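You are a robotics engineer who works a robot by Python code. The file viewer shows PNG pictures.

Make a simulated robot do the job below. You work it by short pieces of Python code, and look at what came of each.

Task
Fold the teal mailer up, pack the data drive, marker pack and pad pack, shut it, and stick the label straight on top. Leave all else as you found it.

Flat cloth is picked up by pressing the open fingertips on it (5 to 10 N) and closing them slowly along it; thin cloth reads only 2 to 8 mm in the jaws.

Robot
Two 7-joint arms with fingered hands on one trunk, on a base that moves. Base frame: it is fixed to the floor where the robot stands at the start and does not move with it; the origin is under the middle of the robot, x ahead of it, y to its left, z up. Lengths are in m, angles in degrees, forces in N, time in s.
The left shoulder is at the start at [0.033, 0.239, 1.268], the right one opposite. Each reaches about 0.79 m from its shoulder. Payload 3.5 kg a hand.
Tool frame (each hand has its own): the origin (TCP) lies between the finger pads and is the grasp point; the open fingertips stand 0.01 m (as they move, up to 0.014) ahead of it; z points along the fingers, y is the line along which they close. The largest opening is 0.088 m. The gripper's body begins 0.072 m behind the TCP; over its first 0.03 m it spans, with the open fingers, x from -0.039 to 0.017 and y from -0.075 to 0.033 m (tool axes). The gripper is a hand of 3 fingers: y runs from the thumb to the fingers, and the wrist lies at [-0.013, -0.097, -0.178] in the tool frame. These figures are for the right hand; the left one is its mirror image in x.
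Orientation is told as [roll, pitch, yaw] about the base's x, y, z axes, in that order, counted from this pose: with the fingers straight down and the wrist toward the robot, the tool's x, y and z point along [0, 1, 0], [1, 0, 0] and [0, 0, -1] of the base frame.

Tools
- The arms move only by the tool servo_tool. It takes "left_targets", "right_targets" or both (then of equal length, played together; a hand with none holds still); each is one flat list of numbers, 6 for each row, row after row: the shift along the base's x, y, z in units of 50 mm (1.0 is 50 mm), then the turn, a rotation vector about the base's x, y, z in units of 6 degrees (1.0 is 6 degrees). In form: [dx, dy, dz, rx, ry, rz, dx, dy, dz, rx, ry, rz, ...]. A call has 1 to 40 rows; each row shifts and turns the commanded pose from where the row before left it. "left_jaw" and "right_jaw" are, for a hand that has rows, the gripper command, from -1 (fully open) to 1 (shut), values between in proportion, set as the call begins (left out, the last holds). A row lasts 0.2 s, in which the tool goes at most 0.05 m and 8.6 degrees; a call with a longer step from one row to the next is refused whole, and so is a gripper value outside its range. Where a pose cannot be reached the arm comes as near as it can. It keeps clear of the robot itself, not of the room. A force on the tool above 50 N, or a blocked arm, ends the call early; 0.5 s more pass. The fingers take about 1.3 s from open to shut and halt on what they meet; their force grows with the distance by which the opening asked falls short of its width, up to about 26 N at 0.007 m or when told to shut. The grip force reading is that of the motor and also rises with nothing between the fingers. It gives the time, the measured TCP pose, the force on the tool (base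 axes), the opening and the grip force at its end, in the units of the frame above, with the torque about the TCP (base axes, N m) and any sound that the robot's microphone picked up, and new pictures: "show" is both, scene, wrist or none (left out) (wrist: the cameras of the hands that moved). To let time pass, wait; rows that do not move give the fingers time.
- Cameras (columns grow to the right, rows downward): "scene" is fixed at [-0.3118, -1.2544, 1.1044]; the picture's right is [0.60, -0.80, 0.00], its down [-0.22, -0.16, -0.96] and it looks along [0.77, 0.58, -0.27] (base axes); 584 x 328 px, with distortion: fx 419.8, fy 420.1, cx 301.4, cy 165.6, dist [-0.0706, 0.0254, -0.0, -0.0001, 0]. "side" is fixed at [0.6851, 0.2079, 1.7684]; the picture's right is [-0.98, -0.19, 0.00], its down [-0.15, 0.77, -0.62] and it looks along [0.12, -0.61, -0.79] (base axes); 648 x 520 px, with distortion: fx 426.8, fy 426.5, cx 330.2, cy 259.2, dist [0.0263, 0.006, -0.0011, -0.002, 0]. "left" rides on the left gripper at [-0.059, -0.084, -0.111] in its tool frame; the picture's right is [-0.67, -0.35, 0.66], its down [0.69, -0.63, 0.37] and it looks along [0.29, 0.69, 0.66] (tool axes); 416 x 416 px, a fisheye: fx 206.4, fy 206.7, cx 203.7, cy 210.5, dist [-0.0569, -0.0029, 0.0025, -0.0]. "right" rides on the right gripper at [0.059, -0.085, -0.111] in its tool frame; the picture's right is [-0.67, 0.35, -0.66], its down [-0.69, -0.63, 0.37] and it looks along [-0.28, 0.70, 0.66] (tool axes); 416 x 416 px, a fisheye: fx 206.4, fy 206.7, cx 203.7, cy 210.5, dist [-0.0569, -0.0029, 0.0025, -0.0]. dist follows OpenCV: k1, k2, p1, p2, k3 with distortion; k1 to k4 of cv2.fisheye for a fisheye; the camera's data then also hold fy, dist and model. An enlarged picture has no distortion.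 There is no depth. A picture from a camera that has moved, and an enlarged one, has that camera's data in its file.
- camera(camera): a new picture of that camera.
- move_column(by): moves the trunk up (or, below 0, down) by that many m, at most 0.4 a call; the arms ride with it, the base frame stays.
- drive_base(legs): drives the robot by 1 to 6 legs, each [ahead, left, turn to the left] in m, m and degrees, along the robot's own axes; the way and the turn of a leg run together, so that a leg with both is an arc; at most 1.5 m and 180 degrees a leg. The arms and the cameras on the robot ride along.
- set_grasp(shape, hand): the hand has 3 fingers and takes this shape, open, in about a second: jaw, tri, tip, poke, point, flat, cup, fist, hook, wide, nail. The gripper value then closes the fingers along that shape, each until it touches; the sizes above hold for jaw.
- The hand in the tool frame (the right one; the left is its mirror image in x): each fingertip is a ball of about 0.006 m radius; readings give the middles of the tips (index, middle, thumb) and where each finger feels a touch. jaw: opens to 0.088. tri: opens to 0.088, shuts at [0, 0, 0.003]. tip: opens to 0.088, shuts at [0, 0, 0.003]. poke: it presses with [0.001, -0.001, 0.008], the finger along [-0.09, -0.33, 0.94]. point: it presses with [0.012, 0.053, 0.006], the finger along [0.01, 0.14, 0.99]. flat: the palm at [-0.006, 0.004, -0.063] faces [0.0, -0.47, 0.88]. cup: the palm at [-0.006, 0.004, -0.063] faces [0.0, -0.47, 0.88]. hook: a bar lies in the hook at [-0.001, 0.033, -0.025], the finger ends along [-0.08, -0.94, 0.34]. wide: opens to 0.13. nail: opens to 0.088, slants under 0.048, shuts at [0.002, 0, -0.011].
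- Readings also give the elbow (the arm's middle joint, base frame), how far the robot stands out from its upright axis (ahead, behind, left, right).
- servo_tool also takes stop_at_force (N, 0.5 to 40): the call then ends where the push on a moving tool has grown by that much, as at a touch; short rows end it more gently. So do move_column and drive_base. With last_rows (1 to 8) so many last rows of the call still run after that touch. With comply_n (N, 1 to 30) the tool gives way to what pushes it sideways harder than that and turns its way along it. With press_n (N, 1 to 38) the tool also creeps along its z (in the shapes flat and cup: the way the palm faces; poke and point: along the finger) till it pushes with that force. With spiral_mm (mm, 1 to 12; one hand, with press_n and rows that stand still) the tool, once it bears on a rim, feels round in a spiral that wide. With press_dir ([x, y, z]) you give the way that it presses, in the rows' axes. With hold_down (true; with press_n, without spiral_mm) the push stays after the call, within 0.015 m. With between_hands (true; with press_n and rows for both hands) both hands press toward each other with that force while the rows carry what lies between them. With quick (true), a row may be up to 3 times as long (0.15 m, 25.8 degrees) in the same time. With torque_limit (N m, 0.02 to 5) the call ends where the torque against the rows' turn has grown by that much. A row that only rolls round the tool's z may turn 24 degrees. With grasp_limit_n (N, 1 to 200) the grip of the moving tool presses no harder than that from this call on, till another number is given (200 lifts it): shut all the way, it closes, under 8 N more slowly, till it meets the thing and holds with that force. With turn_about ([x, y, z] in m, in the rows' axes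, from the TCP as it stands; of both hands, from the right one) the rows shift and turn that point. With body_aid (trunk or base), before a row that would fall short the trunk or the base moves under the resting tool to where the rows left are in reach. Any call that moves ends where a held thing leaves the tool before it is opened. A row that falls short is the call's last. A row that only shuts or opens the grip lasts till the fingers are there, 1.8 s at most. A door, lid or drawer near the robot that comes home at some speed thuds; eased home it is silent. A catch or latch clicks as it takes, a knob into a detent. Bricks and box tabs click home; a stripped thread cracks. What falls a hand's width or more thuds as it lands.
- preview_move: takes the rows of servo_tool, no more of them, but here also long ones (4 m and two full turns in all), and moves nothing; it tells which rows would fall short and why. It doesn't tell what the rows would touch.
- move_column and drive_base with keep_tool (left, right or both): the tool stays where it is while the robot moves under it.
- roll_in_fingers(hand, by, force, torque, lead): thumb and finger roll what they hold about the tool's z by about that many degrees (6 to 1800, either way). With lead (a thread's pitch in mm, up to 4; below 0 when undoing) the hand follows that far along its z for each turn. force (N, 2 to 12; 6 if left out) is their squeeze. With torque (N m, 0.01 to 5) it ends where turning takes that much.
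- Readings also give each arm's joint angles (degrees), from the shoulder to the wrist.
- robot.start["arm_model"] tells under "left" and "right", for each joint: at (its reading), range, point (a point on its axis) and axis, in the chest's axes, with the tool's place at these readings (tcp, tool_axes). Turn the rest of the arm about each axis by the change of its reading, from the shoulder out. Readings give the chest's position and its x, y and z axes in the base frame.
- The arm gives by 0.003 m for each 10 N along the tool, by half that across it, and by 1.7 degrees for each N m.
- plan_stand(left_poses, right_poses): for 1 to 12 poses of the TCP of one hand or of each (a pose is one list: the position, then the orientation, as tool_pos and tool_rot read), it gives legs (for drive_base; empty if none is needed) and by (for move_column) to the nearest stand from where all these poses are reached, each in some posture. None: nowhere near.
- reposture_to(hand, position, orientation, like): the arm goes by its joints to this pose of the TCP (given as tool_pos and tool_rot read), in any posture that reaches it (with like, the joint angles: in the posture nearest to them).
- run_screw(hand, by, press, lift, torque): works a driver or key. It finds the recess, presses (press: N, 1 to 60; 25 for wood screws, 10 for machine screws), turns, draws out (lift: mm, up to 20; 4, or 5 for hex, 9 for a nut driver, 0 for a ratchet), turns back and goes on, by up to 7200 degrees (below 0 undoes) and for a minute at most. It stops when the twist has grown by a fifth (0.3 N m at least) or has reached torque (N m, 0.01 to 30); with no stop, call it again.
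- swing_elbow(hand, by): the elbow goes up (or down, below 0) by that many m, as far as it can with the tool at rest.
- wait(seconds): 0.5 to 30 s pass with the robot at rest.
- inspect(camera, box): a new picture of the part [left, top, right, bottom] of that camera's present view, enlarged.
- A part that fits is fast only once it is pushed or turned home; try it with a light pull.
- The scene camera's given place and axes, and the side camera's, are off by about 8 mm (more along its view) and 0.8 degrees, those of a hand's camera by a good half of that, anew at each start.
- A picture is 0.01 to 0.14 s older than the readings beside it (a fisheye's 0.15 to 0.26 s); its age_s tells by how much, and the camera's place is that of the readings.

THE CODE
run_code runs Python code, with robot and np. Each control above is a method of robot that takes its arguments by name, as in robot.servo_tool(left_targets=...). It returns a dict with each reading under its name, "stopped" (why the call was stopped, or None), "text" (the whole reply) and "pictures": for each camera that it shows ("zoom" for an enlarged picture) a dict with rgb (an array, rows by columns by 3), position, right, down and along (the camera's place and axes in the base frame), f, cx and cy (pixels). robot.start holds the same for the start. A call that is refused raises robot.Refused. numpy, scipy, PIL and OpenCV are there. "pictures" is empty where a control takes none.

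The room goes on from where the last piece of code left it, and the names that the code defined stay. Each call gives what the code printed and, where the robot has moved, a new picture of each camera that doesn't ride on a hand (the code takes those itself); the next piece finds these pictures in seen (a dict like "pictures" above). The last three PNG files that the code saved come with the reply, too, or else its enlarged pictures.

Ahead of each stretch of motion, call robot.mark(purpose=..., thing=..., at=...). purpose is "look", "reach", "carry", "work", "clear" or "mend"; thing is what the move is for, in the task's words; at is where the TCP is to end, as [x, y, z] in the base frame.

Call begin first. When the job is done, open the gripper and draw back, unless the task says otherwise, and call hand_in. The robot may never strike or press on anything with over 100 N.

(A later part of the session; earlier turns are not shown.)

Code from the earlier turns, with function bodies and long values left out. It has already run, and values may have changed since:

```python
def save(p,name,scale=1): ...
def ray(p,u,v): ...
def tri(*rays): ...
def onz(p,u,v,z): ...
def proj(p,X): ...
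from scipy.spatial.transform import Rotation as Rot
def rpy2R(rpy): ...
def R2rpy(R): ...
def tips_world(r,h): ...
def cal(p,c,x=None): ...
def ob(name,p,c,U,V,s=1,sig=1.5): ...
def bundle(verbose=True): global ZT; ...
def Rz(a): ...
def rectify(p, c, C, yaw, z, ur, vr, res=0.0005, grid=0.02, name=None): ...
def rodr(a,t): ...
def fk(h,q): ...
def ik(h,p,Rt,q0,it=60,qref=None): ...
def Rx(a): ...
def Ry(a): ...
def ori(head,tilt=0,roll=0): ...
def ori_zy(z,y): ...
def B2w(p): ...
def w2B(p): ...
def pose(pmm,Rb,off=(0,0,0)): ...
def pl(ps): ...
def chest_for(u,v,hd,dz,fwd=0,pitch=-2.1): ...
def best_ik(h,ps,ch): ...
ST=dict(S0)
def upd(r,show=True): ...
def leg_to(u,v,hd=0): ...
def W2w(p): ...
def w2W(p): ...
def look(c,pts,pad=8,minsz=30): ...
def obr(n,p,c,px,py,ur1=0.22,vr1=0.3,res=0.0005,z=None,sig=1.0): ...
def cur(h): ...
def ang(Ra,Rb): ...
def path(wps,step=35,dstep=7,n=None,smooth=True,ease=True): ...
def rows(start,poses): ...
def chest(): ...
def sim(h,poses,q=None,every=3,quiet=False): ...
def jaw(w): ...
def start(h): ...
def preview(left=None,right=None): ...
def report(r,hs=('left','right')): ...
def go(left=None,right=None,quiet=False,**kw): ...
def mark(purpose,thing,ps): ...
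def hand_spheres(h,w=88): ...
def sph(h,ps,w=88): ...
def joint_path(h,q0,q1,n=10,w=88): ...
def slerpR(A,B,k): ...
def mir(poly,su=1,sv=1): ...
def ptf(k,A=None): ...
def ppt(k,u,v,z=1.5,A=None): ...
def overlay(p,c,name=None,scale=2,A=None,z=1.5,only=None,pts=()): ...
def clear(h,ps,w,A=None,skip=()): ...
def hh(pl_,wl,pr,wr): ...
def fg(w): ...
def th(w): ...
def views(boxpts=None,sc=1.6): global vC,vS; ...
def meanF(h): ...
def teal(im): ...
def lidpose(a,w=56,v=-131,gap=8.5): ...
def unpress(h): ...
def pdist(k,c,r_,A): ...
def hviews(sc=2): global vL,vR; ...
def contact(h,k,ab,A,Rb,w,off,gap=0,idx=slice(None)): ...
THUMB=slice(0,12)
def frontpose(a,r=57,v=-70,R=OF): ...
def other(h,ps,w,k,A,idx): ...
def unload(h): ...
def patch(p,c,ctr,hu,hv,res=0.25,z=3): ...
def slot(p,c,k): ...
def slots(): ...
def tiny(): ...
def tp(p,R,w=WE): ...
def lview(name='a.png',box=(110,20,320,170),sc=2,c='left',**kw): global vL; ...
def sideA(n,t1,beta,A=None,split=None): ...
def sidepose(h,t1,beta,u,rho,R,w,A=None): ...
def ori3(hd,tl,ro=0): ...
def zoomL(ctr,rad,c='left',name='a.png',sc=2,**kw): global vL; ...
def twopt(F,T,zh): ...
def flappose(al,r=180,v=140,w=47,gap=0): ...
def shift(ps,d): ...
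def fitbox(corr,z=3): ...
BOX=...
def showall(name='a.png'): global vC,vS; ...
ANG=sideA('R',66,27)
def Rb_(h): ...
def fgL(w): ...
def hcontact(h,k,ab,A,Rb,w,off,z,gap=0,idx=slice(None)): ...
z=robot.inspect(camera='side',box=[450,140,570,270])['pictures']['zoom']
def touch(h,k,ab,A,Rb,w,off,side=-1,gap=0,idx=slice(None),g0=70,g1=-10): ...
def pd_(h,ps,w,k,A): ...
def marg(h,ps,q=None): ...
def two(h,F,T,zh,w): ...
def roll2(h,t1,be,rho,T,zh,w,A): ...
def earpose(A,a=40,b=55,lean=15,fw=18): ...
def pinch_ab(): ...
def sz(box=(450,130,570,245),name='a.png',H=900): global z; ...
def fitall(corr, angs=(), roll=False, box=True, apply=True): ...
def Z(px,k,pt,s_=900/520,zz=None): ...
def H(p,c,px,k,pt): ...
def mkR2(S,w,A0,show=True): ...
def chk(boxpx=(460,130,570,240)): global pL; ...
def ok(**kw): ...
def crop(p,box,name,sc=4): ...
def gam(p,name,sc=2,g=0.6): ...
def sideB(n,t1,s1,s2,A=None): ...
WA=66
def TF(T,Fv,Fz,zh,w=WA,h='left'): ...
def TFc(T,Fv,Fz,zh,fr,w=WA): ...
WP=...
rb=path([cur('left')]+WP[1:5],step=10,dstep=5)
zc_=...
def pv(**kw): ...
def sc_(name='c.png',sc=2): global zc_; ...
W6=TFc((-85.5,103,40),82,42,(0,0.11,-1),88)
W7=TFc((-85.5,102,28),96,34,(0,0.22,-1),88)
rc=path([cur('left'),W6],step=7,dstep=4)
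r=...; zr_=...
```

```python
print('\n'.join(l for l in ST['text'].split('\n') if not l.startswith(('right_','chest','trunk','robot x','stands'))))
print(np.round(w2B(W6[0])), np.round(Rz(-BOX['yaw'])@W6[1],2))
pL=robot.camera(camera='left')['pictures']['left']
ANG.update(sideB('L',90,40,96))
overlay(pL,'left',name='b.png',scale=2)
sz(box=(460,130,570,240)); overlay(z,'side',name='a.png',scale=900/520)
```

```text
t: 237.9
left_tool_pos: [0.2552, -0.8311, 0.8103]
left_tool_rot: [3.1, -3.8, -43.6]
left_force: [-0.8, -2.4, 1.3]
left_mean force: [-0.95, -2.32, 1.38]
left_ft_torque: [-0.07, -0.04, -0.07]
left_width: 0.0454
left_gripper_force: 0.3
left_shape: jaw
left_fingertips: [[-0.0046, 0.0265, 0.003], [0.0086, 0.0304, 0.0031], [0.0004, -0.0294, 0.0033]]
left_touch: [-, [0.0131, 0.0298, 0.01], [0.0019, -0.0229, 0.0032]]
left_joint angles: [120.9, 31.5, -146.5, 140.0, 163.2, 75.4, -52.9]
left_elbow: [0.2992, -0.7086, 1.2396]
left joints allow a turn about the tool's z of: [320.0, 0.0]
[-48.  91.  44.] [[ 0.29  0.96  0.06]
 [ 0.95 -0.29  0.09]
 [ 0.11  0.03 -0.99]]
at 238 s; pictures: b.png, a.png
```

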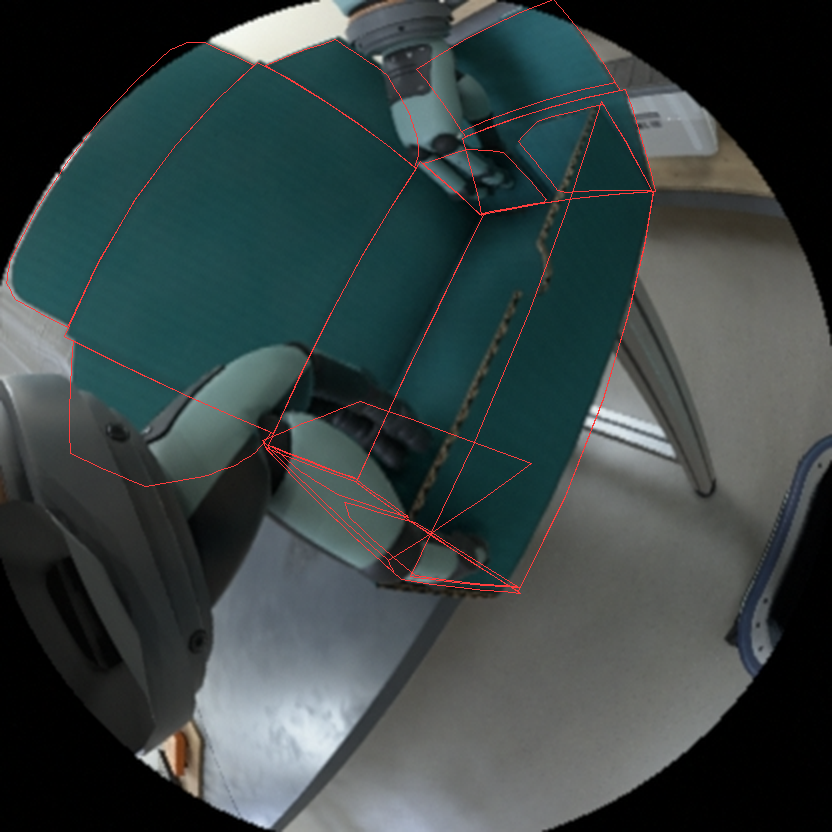

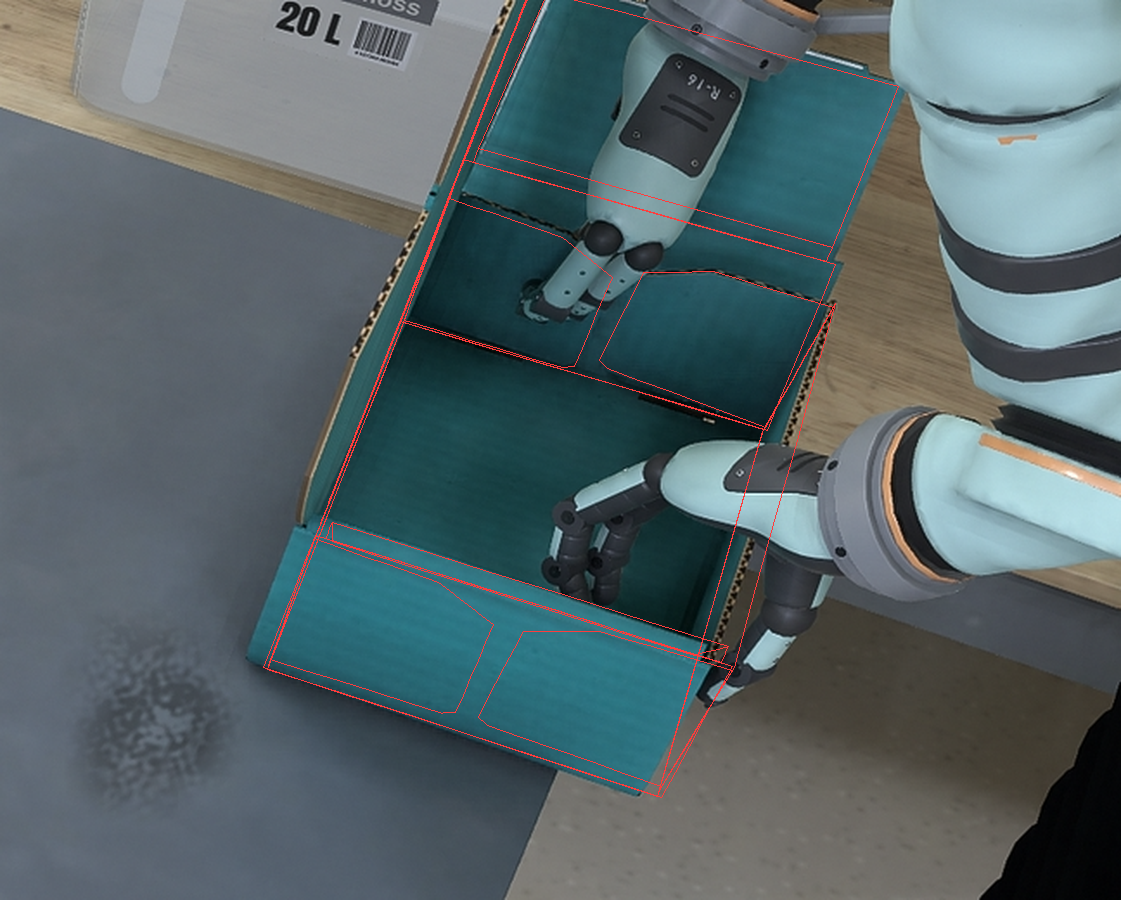

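```python
cs=[Z((676,408),'base',(-40.5,-112,3)),Z((247,657),'base',(78,118.5,0.5)),Z((640,797),'base',(-78,118.5,0.5)),Z((833,303),'front',(-147.5,-116,1.5)),Z((462,195),'back',(147.5,-116,1.5))]
Bold=dict(BOX); x=fitall(cs,('front','back'),apply=False)
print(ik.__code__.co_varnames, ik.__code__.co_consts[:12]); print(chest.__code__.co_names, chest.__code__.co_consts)
ch=chest(); print(ch)
print(ST['robot x, y, heading'], ST['trunk travel left (down, up)'])
q=np.array(ST['left_joint angles'],float); p,R=cur('left')
o=ik('left',ch[1].T@(p-ch[0]),ch[1].T@R,q); print([np.round(v,3) if not isinstance(v,list) else len(v) for v in o])
```

```text
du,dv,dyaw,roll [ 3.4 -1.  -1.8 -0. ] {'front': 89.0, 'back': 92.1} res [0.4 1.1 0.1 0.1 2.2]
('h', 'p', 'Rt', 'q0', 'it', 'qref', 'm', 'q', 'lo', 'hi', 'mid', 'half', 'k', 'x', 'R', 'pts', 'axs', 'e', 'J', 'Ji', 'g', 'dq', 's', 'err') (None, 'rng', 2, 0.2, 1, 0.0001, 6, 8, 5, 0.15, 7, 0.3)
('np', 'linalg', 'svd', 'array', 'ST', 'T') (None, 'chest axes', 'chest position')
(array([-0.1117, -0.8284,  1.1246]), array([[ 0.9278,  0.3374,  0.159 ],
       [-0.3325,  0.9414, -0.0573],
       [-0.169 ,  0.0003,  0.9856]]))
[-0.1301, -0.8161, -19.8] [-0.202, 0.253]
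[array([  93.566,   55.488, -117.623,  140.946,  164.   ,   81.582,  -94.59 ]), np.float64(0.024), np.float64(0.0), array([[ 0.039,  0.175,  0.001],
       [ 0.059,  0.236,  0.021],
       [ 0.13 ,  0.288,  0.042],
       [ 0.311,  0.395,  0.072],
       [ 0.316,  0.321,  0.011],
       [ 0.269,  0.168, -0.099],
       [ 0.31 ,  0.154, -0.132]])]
at 238 s; pictures: none, as the robot has not moved
```

```python
RNG={h:np.array(robot.start['arm_model'][h]['range'],float) for h in('left','right')}
def track(h,q,p,R,it=40,pull=0.02):
    lo,hi=RNG[h].T; q=q.copy()
    for k in range(it):
        x,Rf,pts,axs=fk(h,q)
        e=np.r_[p-x,0.2*Rot.from_matrix(R@Rf.T).as_rotvec()]
        J=np.array([np.r_[np.cross(a,x-pt),0.2*a] for a,pt in zip(axs,pts)]).T
        g=np.where(q-lo<25,(25-(q-lo)),0)-np.where(hi-q<25,(25-(hi-q)),0)
        free=np.ones(7,bool)
        for _ in range(3):
            Jf=J*free; Ji=Jf.T@np.linalg.inv(Jf@Jf.T+1e-5*np.eye(6))
            dq=np.degrees(Ji@e)+(np.eye(7)*free-Ji@Jf)@(g*pull*(k<it-8))
            bad=((q+dq<lo)|(q+dq>hi))&free
            if not bad.any(): break
            free&=~bad
        m=np.abs(dq).max()
        if m>6: dq*=6/m
        q=np.clip(q+dq,lo,hi)
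    x,Rf,pts,axs=fk(h,q)
    return q,np.linalg.norm(p-x)*1000,np.degrees(np.linalg.norm(Rot.from_matrix(R@Rf.T).as_rotvec())),np.minimum(q-lo,hi-q).min(),pts
def moved_chest(ch,ahead,left,turn,up):
    x,y,hd=ST['robot x, y, heading']; o=np.array([x,y,0.]); R1=Rz(hd); Rt=Rz(turn)
    return (o+R1@np.array([ahead,left,0])+Rt@(ch[0]-o)+[0,0,up], Rt@ch[1])
BOX['o']=B2w(np.array([3.4,0,0.])); BOX['yaw']-=1.8; ANG['front']=88.5
WA=50
def TFc(T,Fv,Fz,zh,fr,w=None):
    w=w or WA; T=list(T); A=dict(ANG); A['front']=fr
    for it in range(5):
        ps=TF(T,Fv,Fz,zh,w); T[0]+=pd_('left',ps,w,'front',A)[THUMB].min()
    return ps
W6=TFc((-85.5,106,42),88,40,(0,0.14,-1),88); W7=TFc((-85.5,106,38),98,32,(0,0.25,-1),88)
rc=path([cur('left'),W6,W7],step=7,dstep=4)
q0=np.array(ST['left_joint angles'],float); p0,R0_=cur('left'); print(w2B(p0), pd_('left',cur('left'),45,'front',ANG)[THUMB].min())
for mv in [(0,0,0,0),(-0.06,0,0,0),(-0.12,0,0,0),(0,0.08,0,0),(0,-0.08,0,0),(0,0,0,0.08),(0,0,0,-0.08),(0,0,12,0),(0,0,-12,0),(-0.08,0.06,0,0),(-0.08,-0.06,0,0),(-0.06,0,12,0)]:
    q=q0.copy(); worst=0
    for f in (0.25,0.5,0.75,1):
        c2=moved_chest(ch,*[f*v for v in mv]); q,e,ea,m,pts=track('left',q,c2[1].T@(p0-c2[0]),c2[1].T@R0_,it=25); worst=max(worst,ea)
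    q1=q.copy(); m1=m; w2=0
    for ps in rc[1::2]+[rc[-1]]:
        q,e,ea,m,pts=track('left',q,c2[1].T@(ps[0]-c2[0]),c2[1].T@ps[1],it=25); w2=max(w2,ea)
    print(mv,'err %.1f'%worst,np.round(q1),'m%.0f'%m1,'| fold err %.1f'%w2,np.round(q),'m%.0f'%m)
```

```text
[-59.4054  90.844   50.4   ] -0.36703648972999225
(0, 0, 0, 0) err 0.0 [ 118.   35. -144.  140.  164.   76.  -58.] m0 | fold err 14.5 [ 112.   32. -144.  140.  164.   91.  -58.] m0
(-0.06, 0, 0, 0) err 2.7 [ 120.   37. -146.  130.  163.   62.  -52.] m0 | fold err 19.5 [ 117.   37. -146.  133.  163.   75.  -53.] m0
(-0.12, 0, 0, 0) err 4.8 [ 119.   39. -146.  118.  163.   48.  -46.] m0 | fold err 21.6 [ 114.   37. -146.  120.  163.   63.  -49.] m0
(0, 0.08, 0, 0) err 6.9 [ 127.   20. -146.  134.  163.   67.  -35.] m0 | fold err 25.3 [ 127.   20. -146.  138.  163.   74.  -33.] m0
(0, -0.08, 0, 0) err 0.0 [ 109.   64. -144.  142.  156.   66.  -76.] m2 | fold err 8.2 [ 102.   55. -137.  143.  163.   93.  -83.] m1
(0, 0, 0, 0.08) err 0.0 [ 103.   30. -144.  128.  157.   80.  -60.] m3 | fold err 0.0 [  60.   44.  -89.  123.  162.  110. -127.] m2
(0, 0, 0, -0.08) err 6.5 [ 129.   45. -146.  142.  163.   61.  -53.] m0 | fold err 24.5 [ 128.   43. -146.  142.  163.   70.  -52.] m0
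(0, 0, 12, 0) err 1.6 [ 129.   15. -146.  130.  163.   63.  -38.] m0 | fold err 20.0 [ 125.   16. -146.  133.  163.   73.  -41.] m0
(0, 0, -12, 0) err 2.7 [ 109.   50. -146.  142.  160.   79.  -64.] m1 | fold err 3.9 [  53.   59.  -75.  143.  156.  130. -137.] m1
(-0.08, 0.06, 0, 0) err 7.1 [ 123.   25. -146.  123.  163.   59.  -39.] m0 | fold err 26.0 [ 122.   25. -146.  127.  163.   70.  -39.] m0
(-0.08, -0.06, 0, 0) err 0.8 [ 116.   52. -146.  127.  164.   51.  -61.] m0 | fold err 15.6 [ 113.   48. -146.  130.  164.   72.  -63.] m0
(-0.06, 0, 12, 0) err 3.3 [ 127.   19. -146.  119.  163.   49.  -36.] m0 | fold err 22.0 [ 122.   22. -146.  121.  163.   59.  -39.] m0
at 238 s; pictures: none, as the robot has not moved
```

```python
qr0=np.array(ST['right_joint angles'],float); pr0,Rr0=cur('right')
for mv in [(0,0,0,0.10),(0,0,0,0.13),(0,0,0,0.16),(0,0,0,0.20)]:
    q=q0.copy(); qr=qr0.copy(); worst=0
    for f in (0.2,0.4,0.6,0.8,1):
        c2=moved_chest(ch,*[f*v for v in mv]); q,e,ea,m,pts=track('left',q,c2[1].T@(p0-c2[0]),c2[1].T@R0_,it=25); worst=max(worst,ea)
        qr,e2,ea2,mr,_=track('right',qr,c2[1].T@(pr0-c2[0]),c2[1].T@Rr0,it=25)
    q1=q.copy(); m1=m; w2=0
    for ps in rc[1::2]+[rc[-1],shift(W7,(0,4,-12))]:
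        q,e,ea,m,pts=track('left',q,c2[1].T@(ps[0]-c2[0]),c2[1].T@ps[1],it=25); w2=max(w2,ea)
    print(mv,'err %.1f'%worst,np.round(q1),'m%.0f'%m1,'| fold err %.1f'%w2,np.round(q),'m%.0f'%m,'| right',np.round(qr),round(e2,1))
```

```text
(0, 0, 0, 0.1) err 0.0 [  99.   30. -143.  125.  155.   79.  -62.] m4 | fold err 0.0 [  57.   43.  -91.  118.  161.  104. -124.] m3 | right [ 39.  34. -48.  97.  71. -73. -24.] 0.0
(0, 0, 0, 0.13) err 0.0 [  94.   29. -142.  119.  154.   79.  -62.] m5 | fold err 0.0 [  57.   41.  -95.  112.  161.   99. -119.] m3 | right [ 38.  31. -49.  92.  69. -69. -29.] 0.0
(0, 0, 0, 0.16) err 0.0 [  88.   28. -141.  114.  153.   77.  -62.] m6 | fold err 0.0 [  54.   38.  -95.  106.  161.   94. -117.] m3 | right [ 37.  29. -49.  86.  67. -65. -34.] 0.0
(0, 0, 0, 0.2) err 0.0 [  82.   26. -141.  105.  151.   74.  -61.] m6 | fold err 0.0 [  51.   35.  -97.   97.  160.   88. -113.] m4 | right [ 36.  26. -50.  78.  65. -58. -41.] 0.0
at 238 s; pictures: none, as the robot has not moved
```

```python
mark('mend','teal mailer (room for the left arm)',cur('left'))
r=upd(robot.move_column(by=0.12,keep_tool='both'),False); report(ST)
print([l for l in ST['text'].split('\n') if 'press' in l or 'short' in l or 'trunk' in l])
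sc_()
zr_=robot.inspect(camera='right',box=[190,45,320,175])['pictures']['zoom']; gam(zr_,'b.png',sc=1)
```

```text
t 240.5 stopped None
left B [-59.6  91.2  50. ] z [ 0.08  0.02 -1.  ] y [ 0.9  -0.43  0.07] F_B [-0.9 -1.3  1.5] w 0.0455 grip 0.4 q [  94.   22. -147.  115.  158.   70.  -50.]
    tips [[-35.7, 74.5, 47.9], [-29.8, 86.2, 49.4], [-85.8, 102.2, 44.7]]
right B [  20.9 -110.3   36. ] z [ 0.25 -0.18 -0.95] y [ 0.01  0.98 -0.19] F_B [-0.5  0.7 19.8] w 0.0001 grip 26.2 q [ 37.  28. -50.  83.  73. -68. -34.]
    tips [[17.6, -108.8, 32.1], [28.6, -107.7, 35.2], [21.3, -117.4, 35.0]]
   | left_touch: [-, [0.0121, 0.0296, 0.0101], [0.0017, -0.0243, 0.0026]]
   | right_touch: [[0.005, -0.0013, 0.0028], [-0.0064, -0.0008, 0.0047], [0.0, -0.0043, 0.002]]
['right_still pressing with: 18', 'trunk travel left (down, up): [-0.322, 0.133]']
at 240 s; pictures: scene, side, c.png, b.png
```

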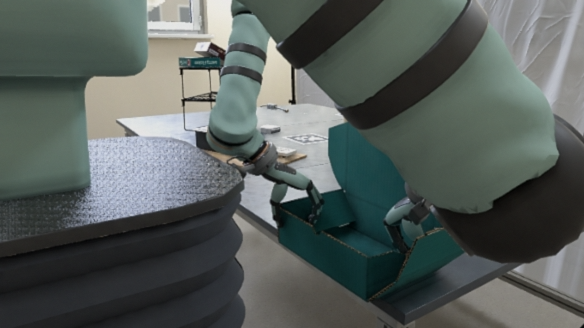

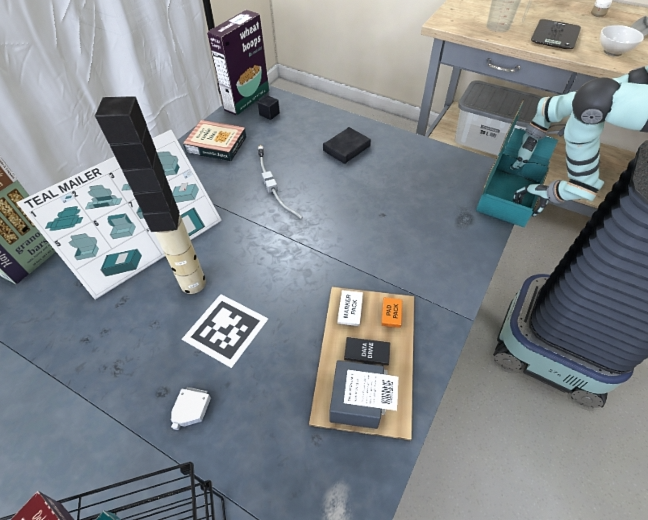

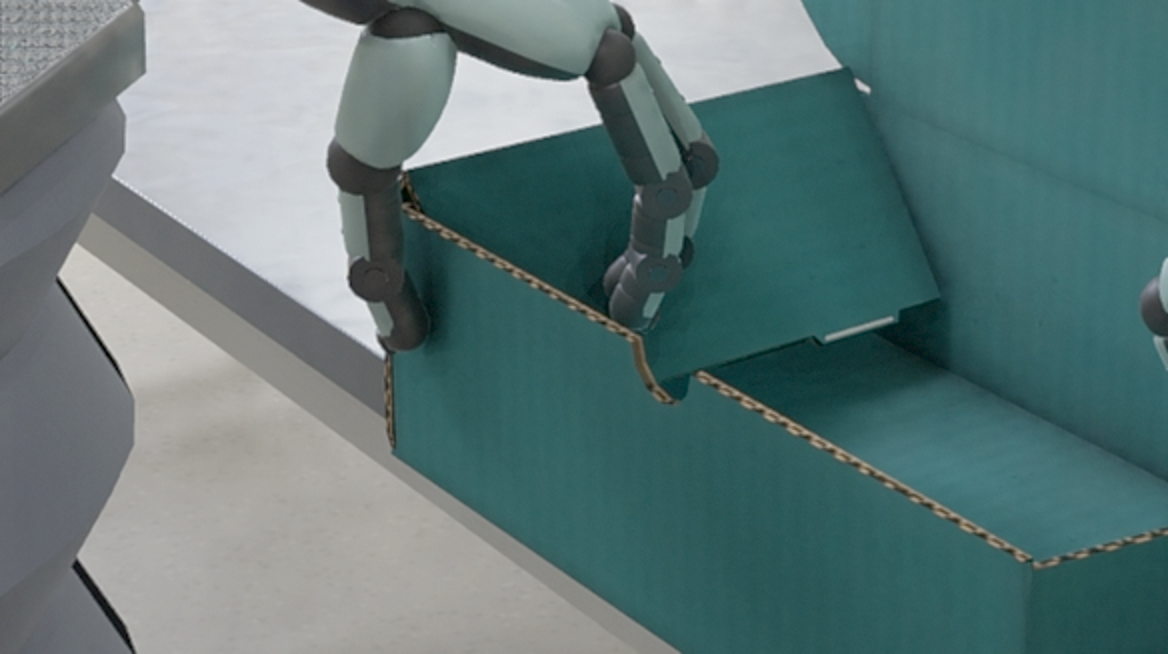

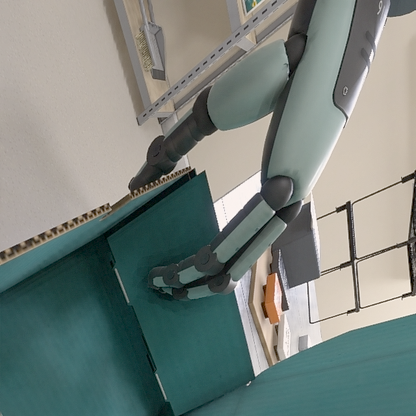

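```python
WA=45
W6=TFc((-85.5,105,41),85,40,(0,0.12,-1),88); W7=TFc((-85.5,106,36),94,31,(0,0.22,-1),88)
for ps,(s1,s2) in [(W6,(40,112)),(W7,(45,125))]:
    A=sideB('L',90,s1,s2); c,_=sph('left',ps,WA)
    print(np.round(w2B(ps[0])),np.round(c[[0,12,23]]).tolist(),np.round(pd_('left',ps,WA,'inL',A)[[12,23,28,33]]),clear('left',ps,WA,A,skip=('inL',)))
rc=path([cur('left'),W6,W7],step=6,dstep=3.5); print(len(rc))
if ok(left=rc):
    mark('work','teal mailer (fold left inner wall down)',rc[-1])
    r=go(left=rc+[rc[-1]]*2,grasp_limit_n=3); print(r['stopped'],[l for l in ST['text'].split('\n') if 'sound' in l or 'heard' in l or 'click' in l])
    sc_()
    zr_=robot.inspect(camera='right',box=[190,45,320,175])['pictures']['zoom']; gam(zr_,'b.png',sc=1)
```

```text
[-59.  94.  43.] [[-85.0, 105.0, 41.0], [-34.0, 79.0, 39.0], [-29.0, 92.0, 41.0]] [ 5. -6.  7. 17.] {'front': (0, 0), 'fearL': (6, 0), 'outL': (8, 0)}
[-58.  98.  36.] [[-85.0, 106.0, 36.0], [-31.0, 87.0, 30.0], [-28.0, 101.0, 32.0]] [ 9. -3.  4. 11.] {'front': (0, 0), 'fearL': (5, 0), 'outL': (7, 0)}
7
t 242.7 stopped stopped in row 5 (left hand): the held thing left the tool; the commanded pose is now the measured one
left B [-59.6  92.9  43.8] z [ 0.02  0.11 -0.99] y [ 0.93 -0.37 -0.02] F_B [-1.  -0.3  1. ] w 0.0672 grip 0.0 q [  37.   44.  -75.  114.  164.   80. -136.]
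    tips [[-24.6, 74.2, 39.3], [-18.4, 86.6, 40.9], [-95.5, 107.1, 42.0]]
right B [  20.9 -110.2   35.9] z [ 0.25 -0.18 -0.95] y [ 0.01  0.98 -0.19] F_B [-1.1 -1.2 18.9] w 0.0001 grip 26.1 q [ 37.  28. -50.  83.  73. -68. -34.]
    tips [[17.5, -108.7, 32.0], [28.6, -107.3, 36.9], [21.2, -117.3, 34.9]]
   | left_touch: [-, [0.0123, 0.0422, 0.0097], -]
   | right_touch: [[0.0048, -0.0023, 0.0043], [-0.006, -0.0007, 0.0037], [0.0002, -0.0037, 0.0018]]
   | left joints allow a turn about the tool's z of: [0.0, -260.0]
   | stopped in row 5 (left hand): the held thing left the tool; the commanded pose is now the measured one
stopped in row 5 (left hand): the held thing left the tool; the commanded pose is now the measured one []
at 243 s; pictures: scene, side, c.png, b.png
```

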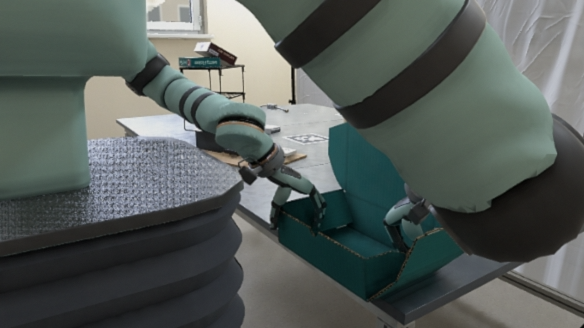

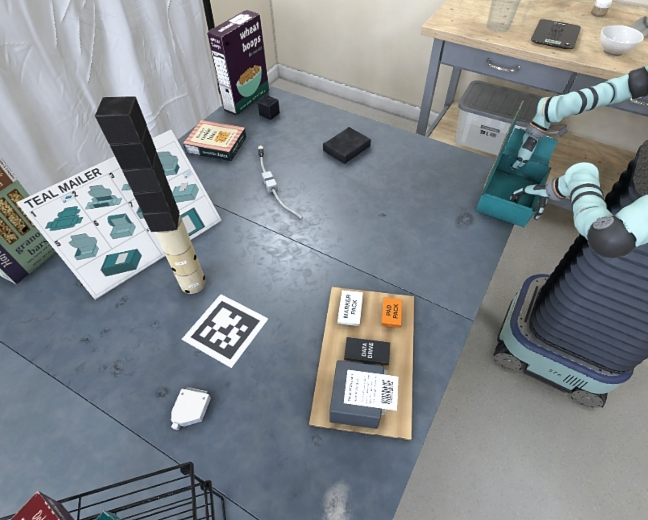

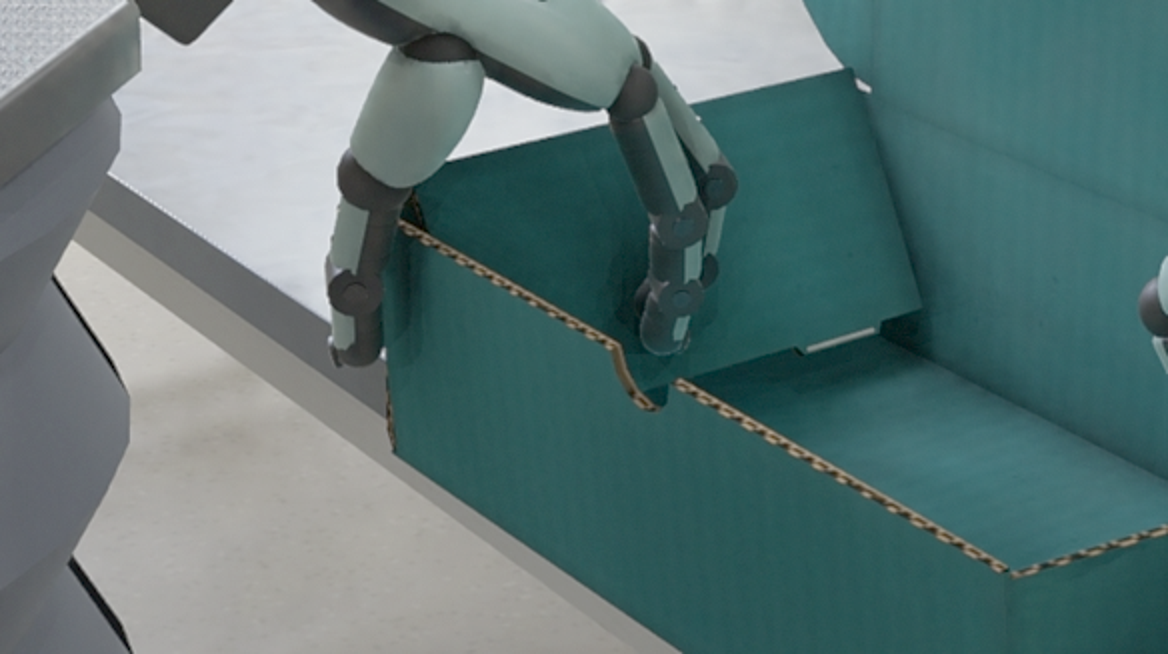

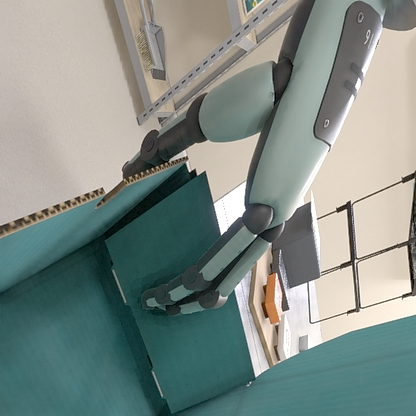

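```python
WA=88
c,_=sph('left',cur('left'),67); print(np.round(c[[0,12,23]]))
W5=TFc((-85.5,106,42),79,41,(0,0.12,-1),89.5); W6=TFc((-85.5,106,40),87,36,(0,0.18,-1),89); W7=TFc((-85.5,106,36),94,31,(0,0.24,-1),89)
for ps,(s1,s2) in [(W5,(40,106)),(W6,(40,118)),(W7,(45,125))]:
    A=sideB('L',90,s1,s2); c,_=sph('left',ps,WA)
    print(np.round(w2B(ps[0])),np.round(c[[0,12,23]]).tolist(),np.round(pd_('left',ps,WA,'inL',A)[[12,23,28,33]]),clear('left',ps,WA,A,skip=('inL',)))
ra=path([cur('left'),W5],n=4); rc=path([W5,W6,W7],step=6,dstep=3.5)
if ok(left=ra+rc):
    mark('mend','teal mailer (front wall upright again)',ra[-1])
    r=go(left=ra+[ra[-1]],left_jaw=-1); print(r['stopped'])
    sc_()
```

```text
[[-96. 108.  43.]
 [-25.  74.  39.]
 [-20.  87.  41.]]
[-39.  91.  44.] [[-87.0, 106.0, 42.0], [8.0, 72.0, 40.0], [12.0, 86.0, 42.0]] [ 5. -5.  7. 18.] {'front': (-1, 6), 'fearL': (6, 2), 'spL': (7, 8)}
[-40.  95.  41.] [[-89.0, 106.0, 40.0], [8.0, 80.0, 35.0], [11.0, 94.0, 37.0]] [ 7. -5.  4. 14.] {'front': (0, 8), 'fearL': (8, 1), 'outL': (9, 0)}
[-41.  98.  36.] [[-91.0, 106.0, 36.0], [7.0, 87.0, 29.0], [9.0, 101.0, 33.0]] [ 9. -3.  2. 10.] {'front': (-1, 8), 'bearL': (7, 23), 'spL': (7, 32)}
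t 244.2 stopped None
left B [-41.8  91.4  44.7] z [ 0.03  0.11 -0.99] y [ 0.96 -0.29 -0.01] F_B [-2.5  0.   0.3] w 0.0827 grip 0.1 q [  36.   42.  -72.  111.  163.   83. -136.]
    tips [[3.4, 73.1, 41.5], [10.1, 85.3, 42.0], [-91.2, 107.1, 44.3]]
right B [  20.9 -110.2   35.9] z [ 0.25 -0.18 -0.95] y [ 0.01  0.98 -0.19] F_B [ 0.6  1.  19.1] w 0.0001 grip 25.9 q [ 37.  28. -50.  83.  73. -68. -34.]
    tips [[17.5, -108.7, 32.0], [28.6, -107.3, 36.9], [21.2, -117.3, 34.9]]
   | left_touch: [-, [0.0128, 0.0551, 0.0098], [-0.0009, -0.0373, -0.0273]]
   | right_touch: [[0.0048, -0.0016, 0.0033], [-0.0056, -0.0013, 0.0036], [-0.0001, -0.0037, 0.0018]]
   | left joints allow a turn about the tool's z of: [0.0, -260.0]
None
at 244 s; pictures: scene, side, c.png
```

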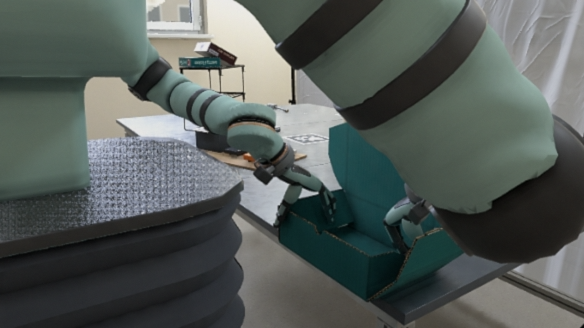

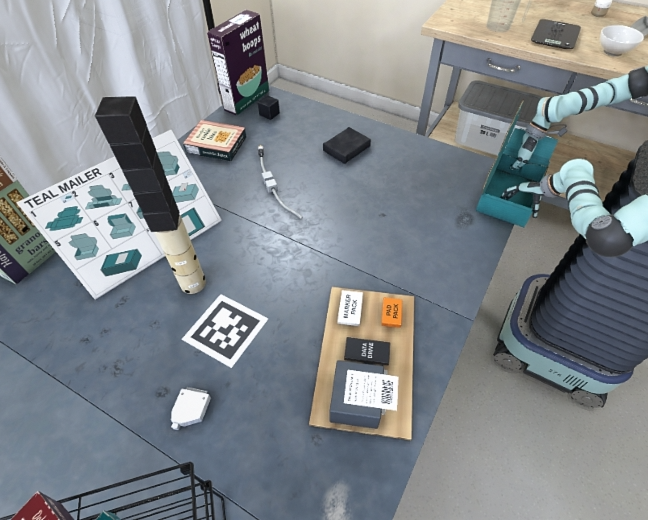

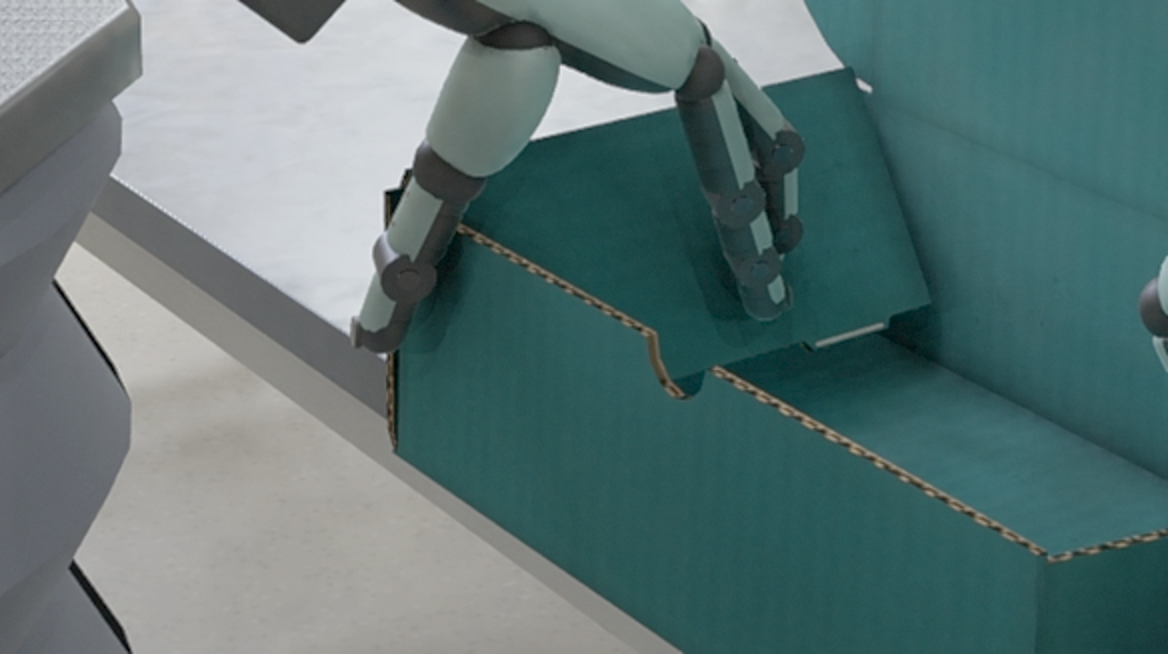

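```python
W6s,W7s=shift(W6,(-3.5,0,0)),shift(W7,(-3,0,0))
rc=path([cur('left'),W6s,W7s],step=5,dstep=3); print(len(rc))
def snd(): return [l for l in ST['text'].split('\n') if 'sound' in l or 'heard' in l or 'click' in l]
if ok(left=rc):
    mark('work','teal mailer (fold left inner wall down)',rc[-1])
    r=go(left=rc+[rc[-1]]*2); print(r['stopped'],snd())
    sc_()
    zr_=robot.inspect(camera='right',box=[190,45,320,175])['pictures']['zoom']; gam(zr_,'b.png',sc=2)
```

```text
6
t 246.1 stopped None
left B [-42.5  94.8  37.4] z [-0.    0.23 -0.97] y [ 0.99 -0.15 -0.04] F_B [-1.4 -5.5  3. ] w 0.0783 grip 0.2 q [  40.   37.  -76.  107.  157.   99. -136.]
    tips [[4.8, 83.5, 32.2], [8.2, 95.9, 35.3], [-88.2, 100.7, 37.8]]
right B [  20.9 -110.3   35.9] z [ 0.25 -0.18 -0.95] y [ 0.01  0.98 -0.18] F_B [ 0.9  1.9 18.1] w 0.0001 grip 26.1 q [ 37.  28. -50.  83.  73. -68. -34.]
    tips [[17.6, -108.8, 32.0], [28.7, -107.8, 35.3], [21.2, -117.4, 34.9]]
   | left_mean force: [-2.66, -3.95, 3.26]
   | left_touch: [-, [0.0108, 0.052, 0.01], [-0.0018, -0.0354, -0.0352]]
   | right_mean force: [0.76, 1.81, 18.34]
   | right_touch: [[0.0049, -0.0014, 0.0033], [-0.0061, -0.0009, 0.004], [0.0003, -0.0043, 0.0016]]
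   | left joints allow a turn about the tool's z of: [10.0, -250.0]
None []
at 247 s; pictures: scene, side, c.png, b.png
```

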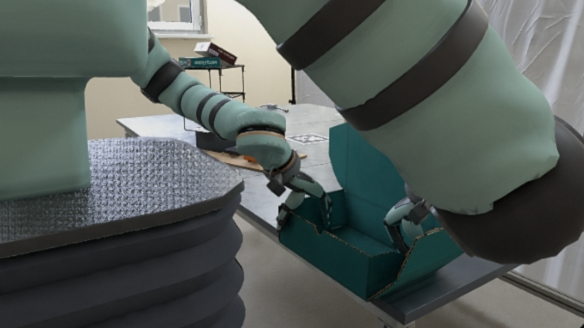

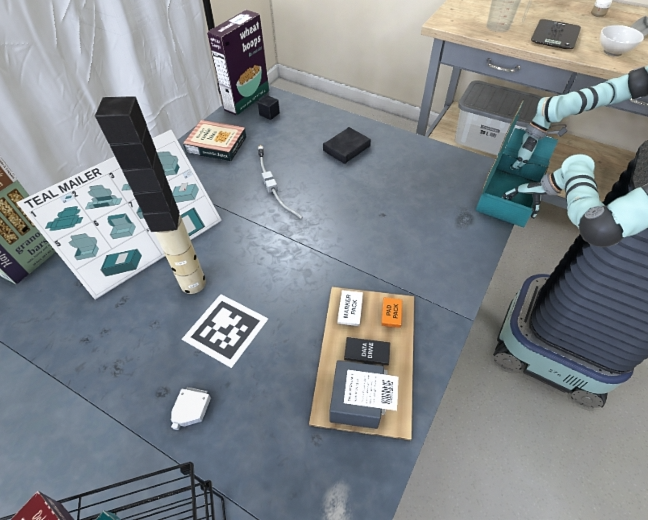

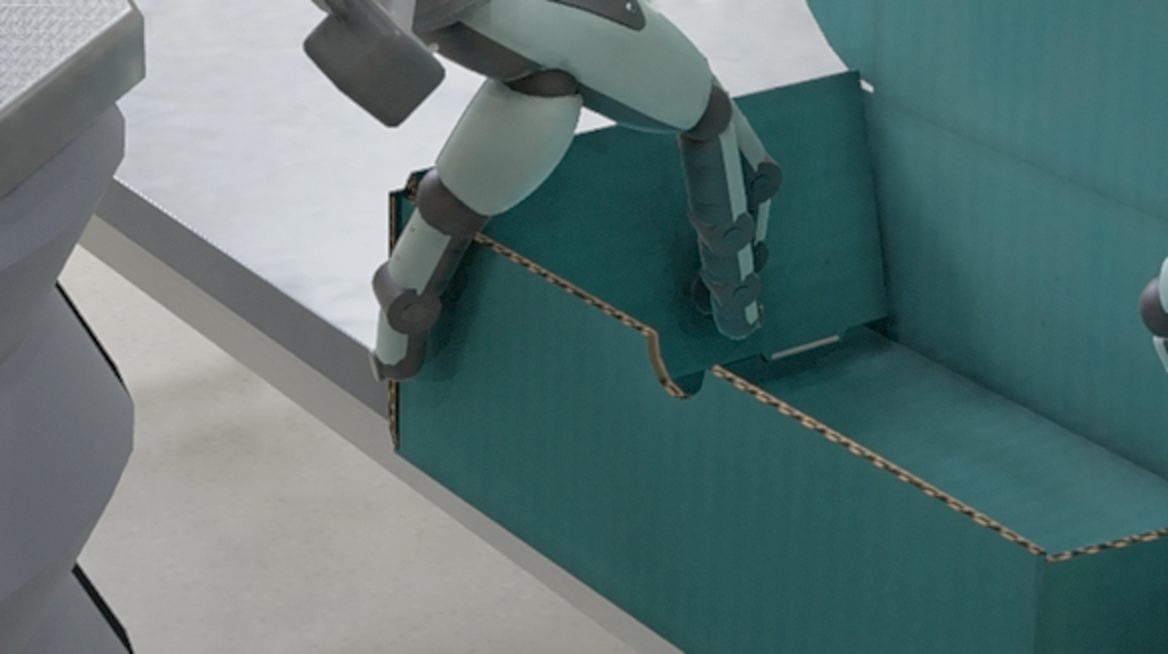

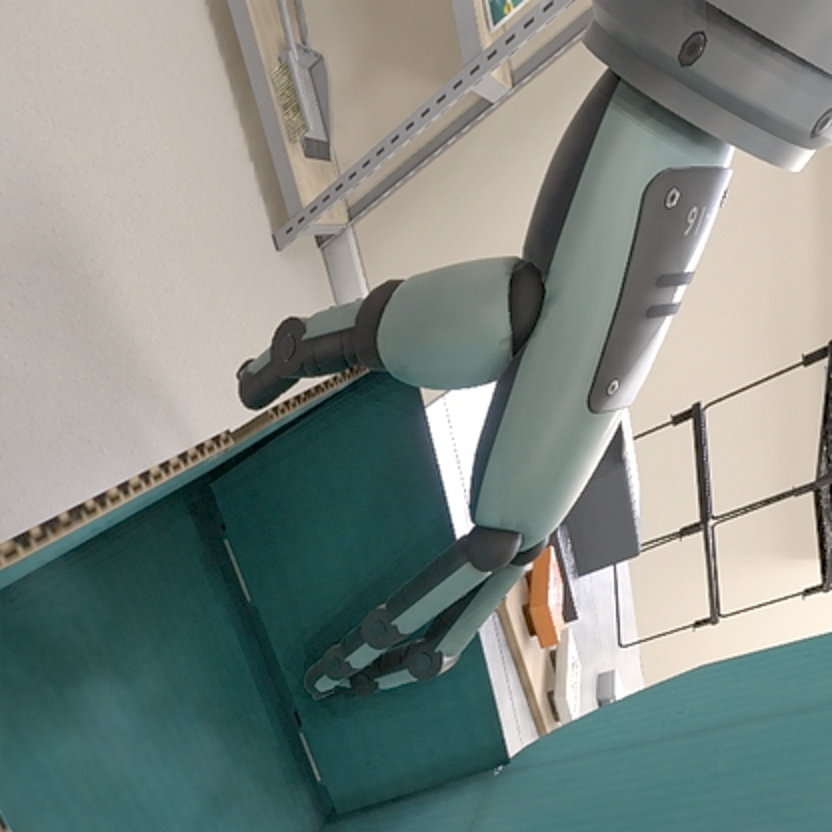

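```python
e=shift(cur('left'),(-0.5,11,-2))
rc=path([cur('left'),e],n=4)
if ok(left=rc):
    mark('work','teal mailer (press left inner wall against the ears)',e)
    r=go(left=rc+[rc[-1]]*2,stop_at_force=9); print(r['stopped'],snd())
    sc_()
    zr_=robot.inspect(camera='right',box=[190,65,300,175])['pictures']['zoom']; gam(zr_,'b.png',sc=2)
```

```text
t 250.6 stopped None
left B [-44.2 103.8  37.7] z [-0.01  0.23 -0.97] y [ 0.99 -0.16 -0.05] F_B [ -3.1 -11.9   5.8] w 0.0862 grip 0.0 q [  39.   38.  -75.  108.  158.   96. -136.]
    tips [[2.9, 91.8, 32.2], [9.2, 102.6, 33.8], [-98.1, 113.4, 41.1]]
right B [  20.1 -109.7   36.1] z [ 0.25 -0.18 -0.95] y [ 0.01  0.98 -0.18] F_B [ 1.9  5.8 16.7] w 0.0001 grip 25.8 q [ 37.  28. -50.  83.  73. -68. -34.]
    tips [[16.7, -108.2, 32.2], [27.8, -107.2, 35.5], [20.4, -116.8, 35.1]]
   | left_mean force: [-5.89, -10.86, 4.17]
   | left_touch: [-, [0.0107, 0.056, 0.0078], [-0.0047, -0.0296, -0.0364]]
   | right_mean force: [2.83, 4.86, 17.03]
   | right_touch: [[0.0059, 0.0002, 0.004], [-0.0055, -0.0003, 0.0047], [0.0002, -0.0041, 0.0017]]
   | left joints allow a turn about the tool's z of: [10.0, -250.0]
None []
at 251 s; pictures: scene, side, c.png, b.png
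```

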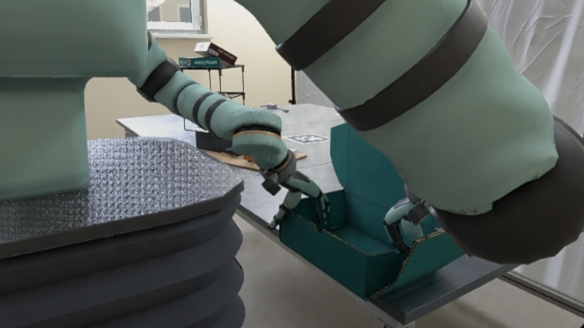

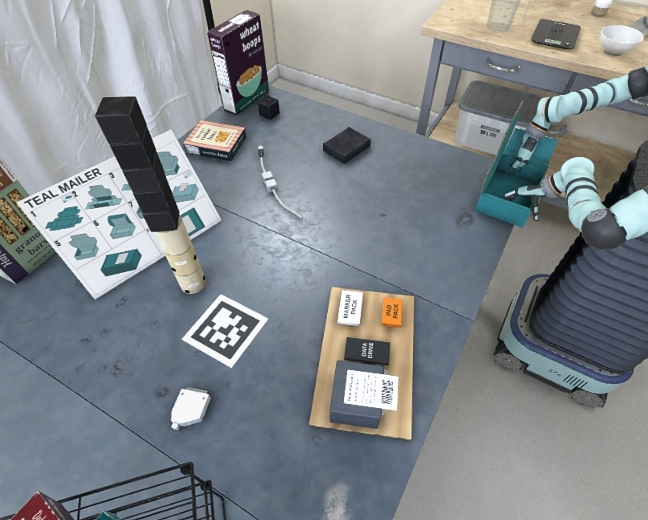

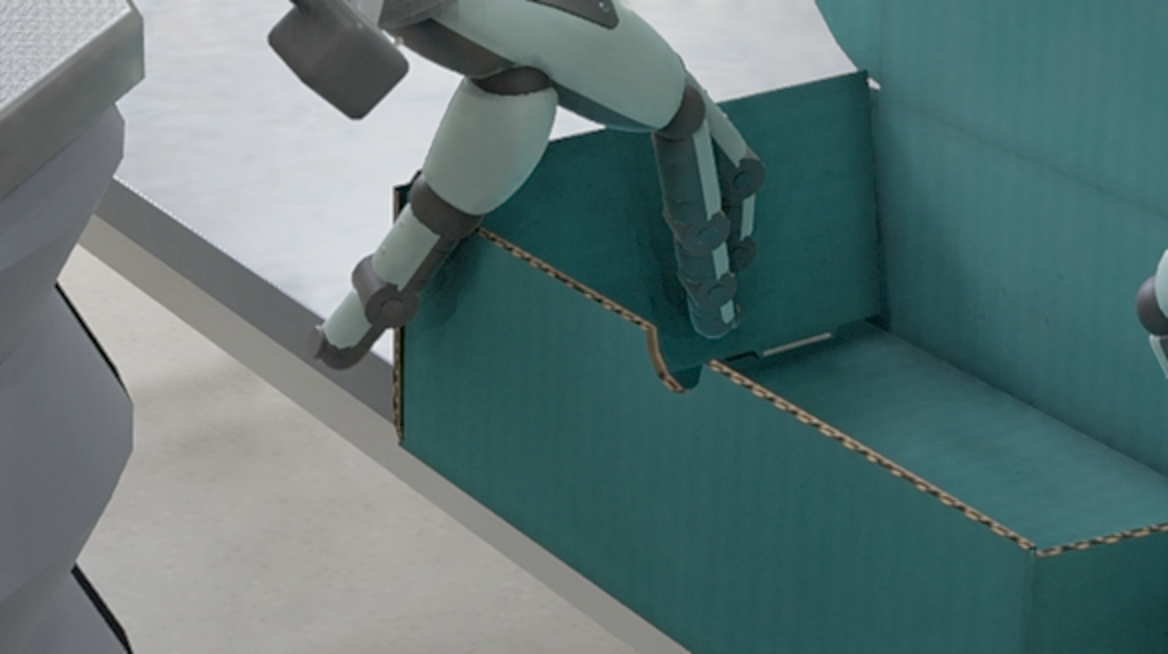

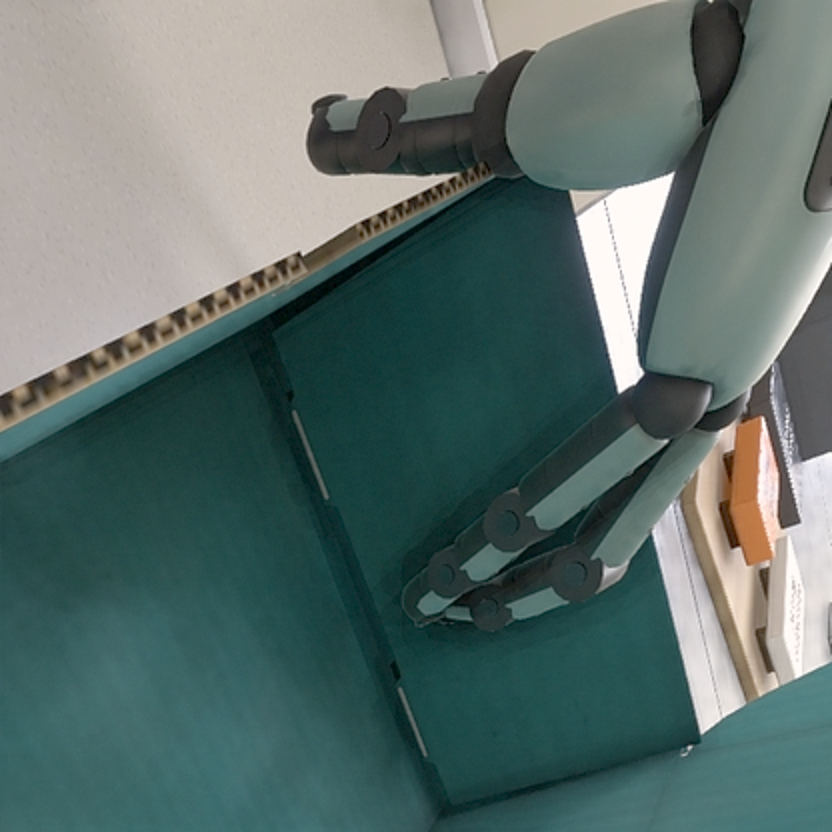

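```python
za=look('scene',[B2w(np.array(p,float)) for p in [(-85,125,-3),(-85,125,88),(-60,100,88),(-85,90,0)]],pad=3); gam(za,'a.png',sc=2,g=0.5)
zb=look('side',[B2w(np.array(p,float)) for p in [(-85,125,-3),(-85,125,88),(85,100,88),(85,125,0)]],pad=3); gam(zb,'b.png',sc=2,g=0.7)
zl_=robot.inspect(camera='left',box=[110,130,330,350])['pictures']['zoom']; gam(zl_,'c.png',sc=2,g=0.5)
```

```text
at 251 s; pictures: a.png, b.png, c.png
```

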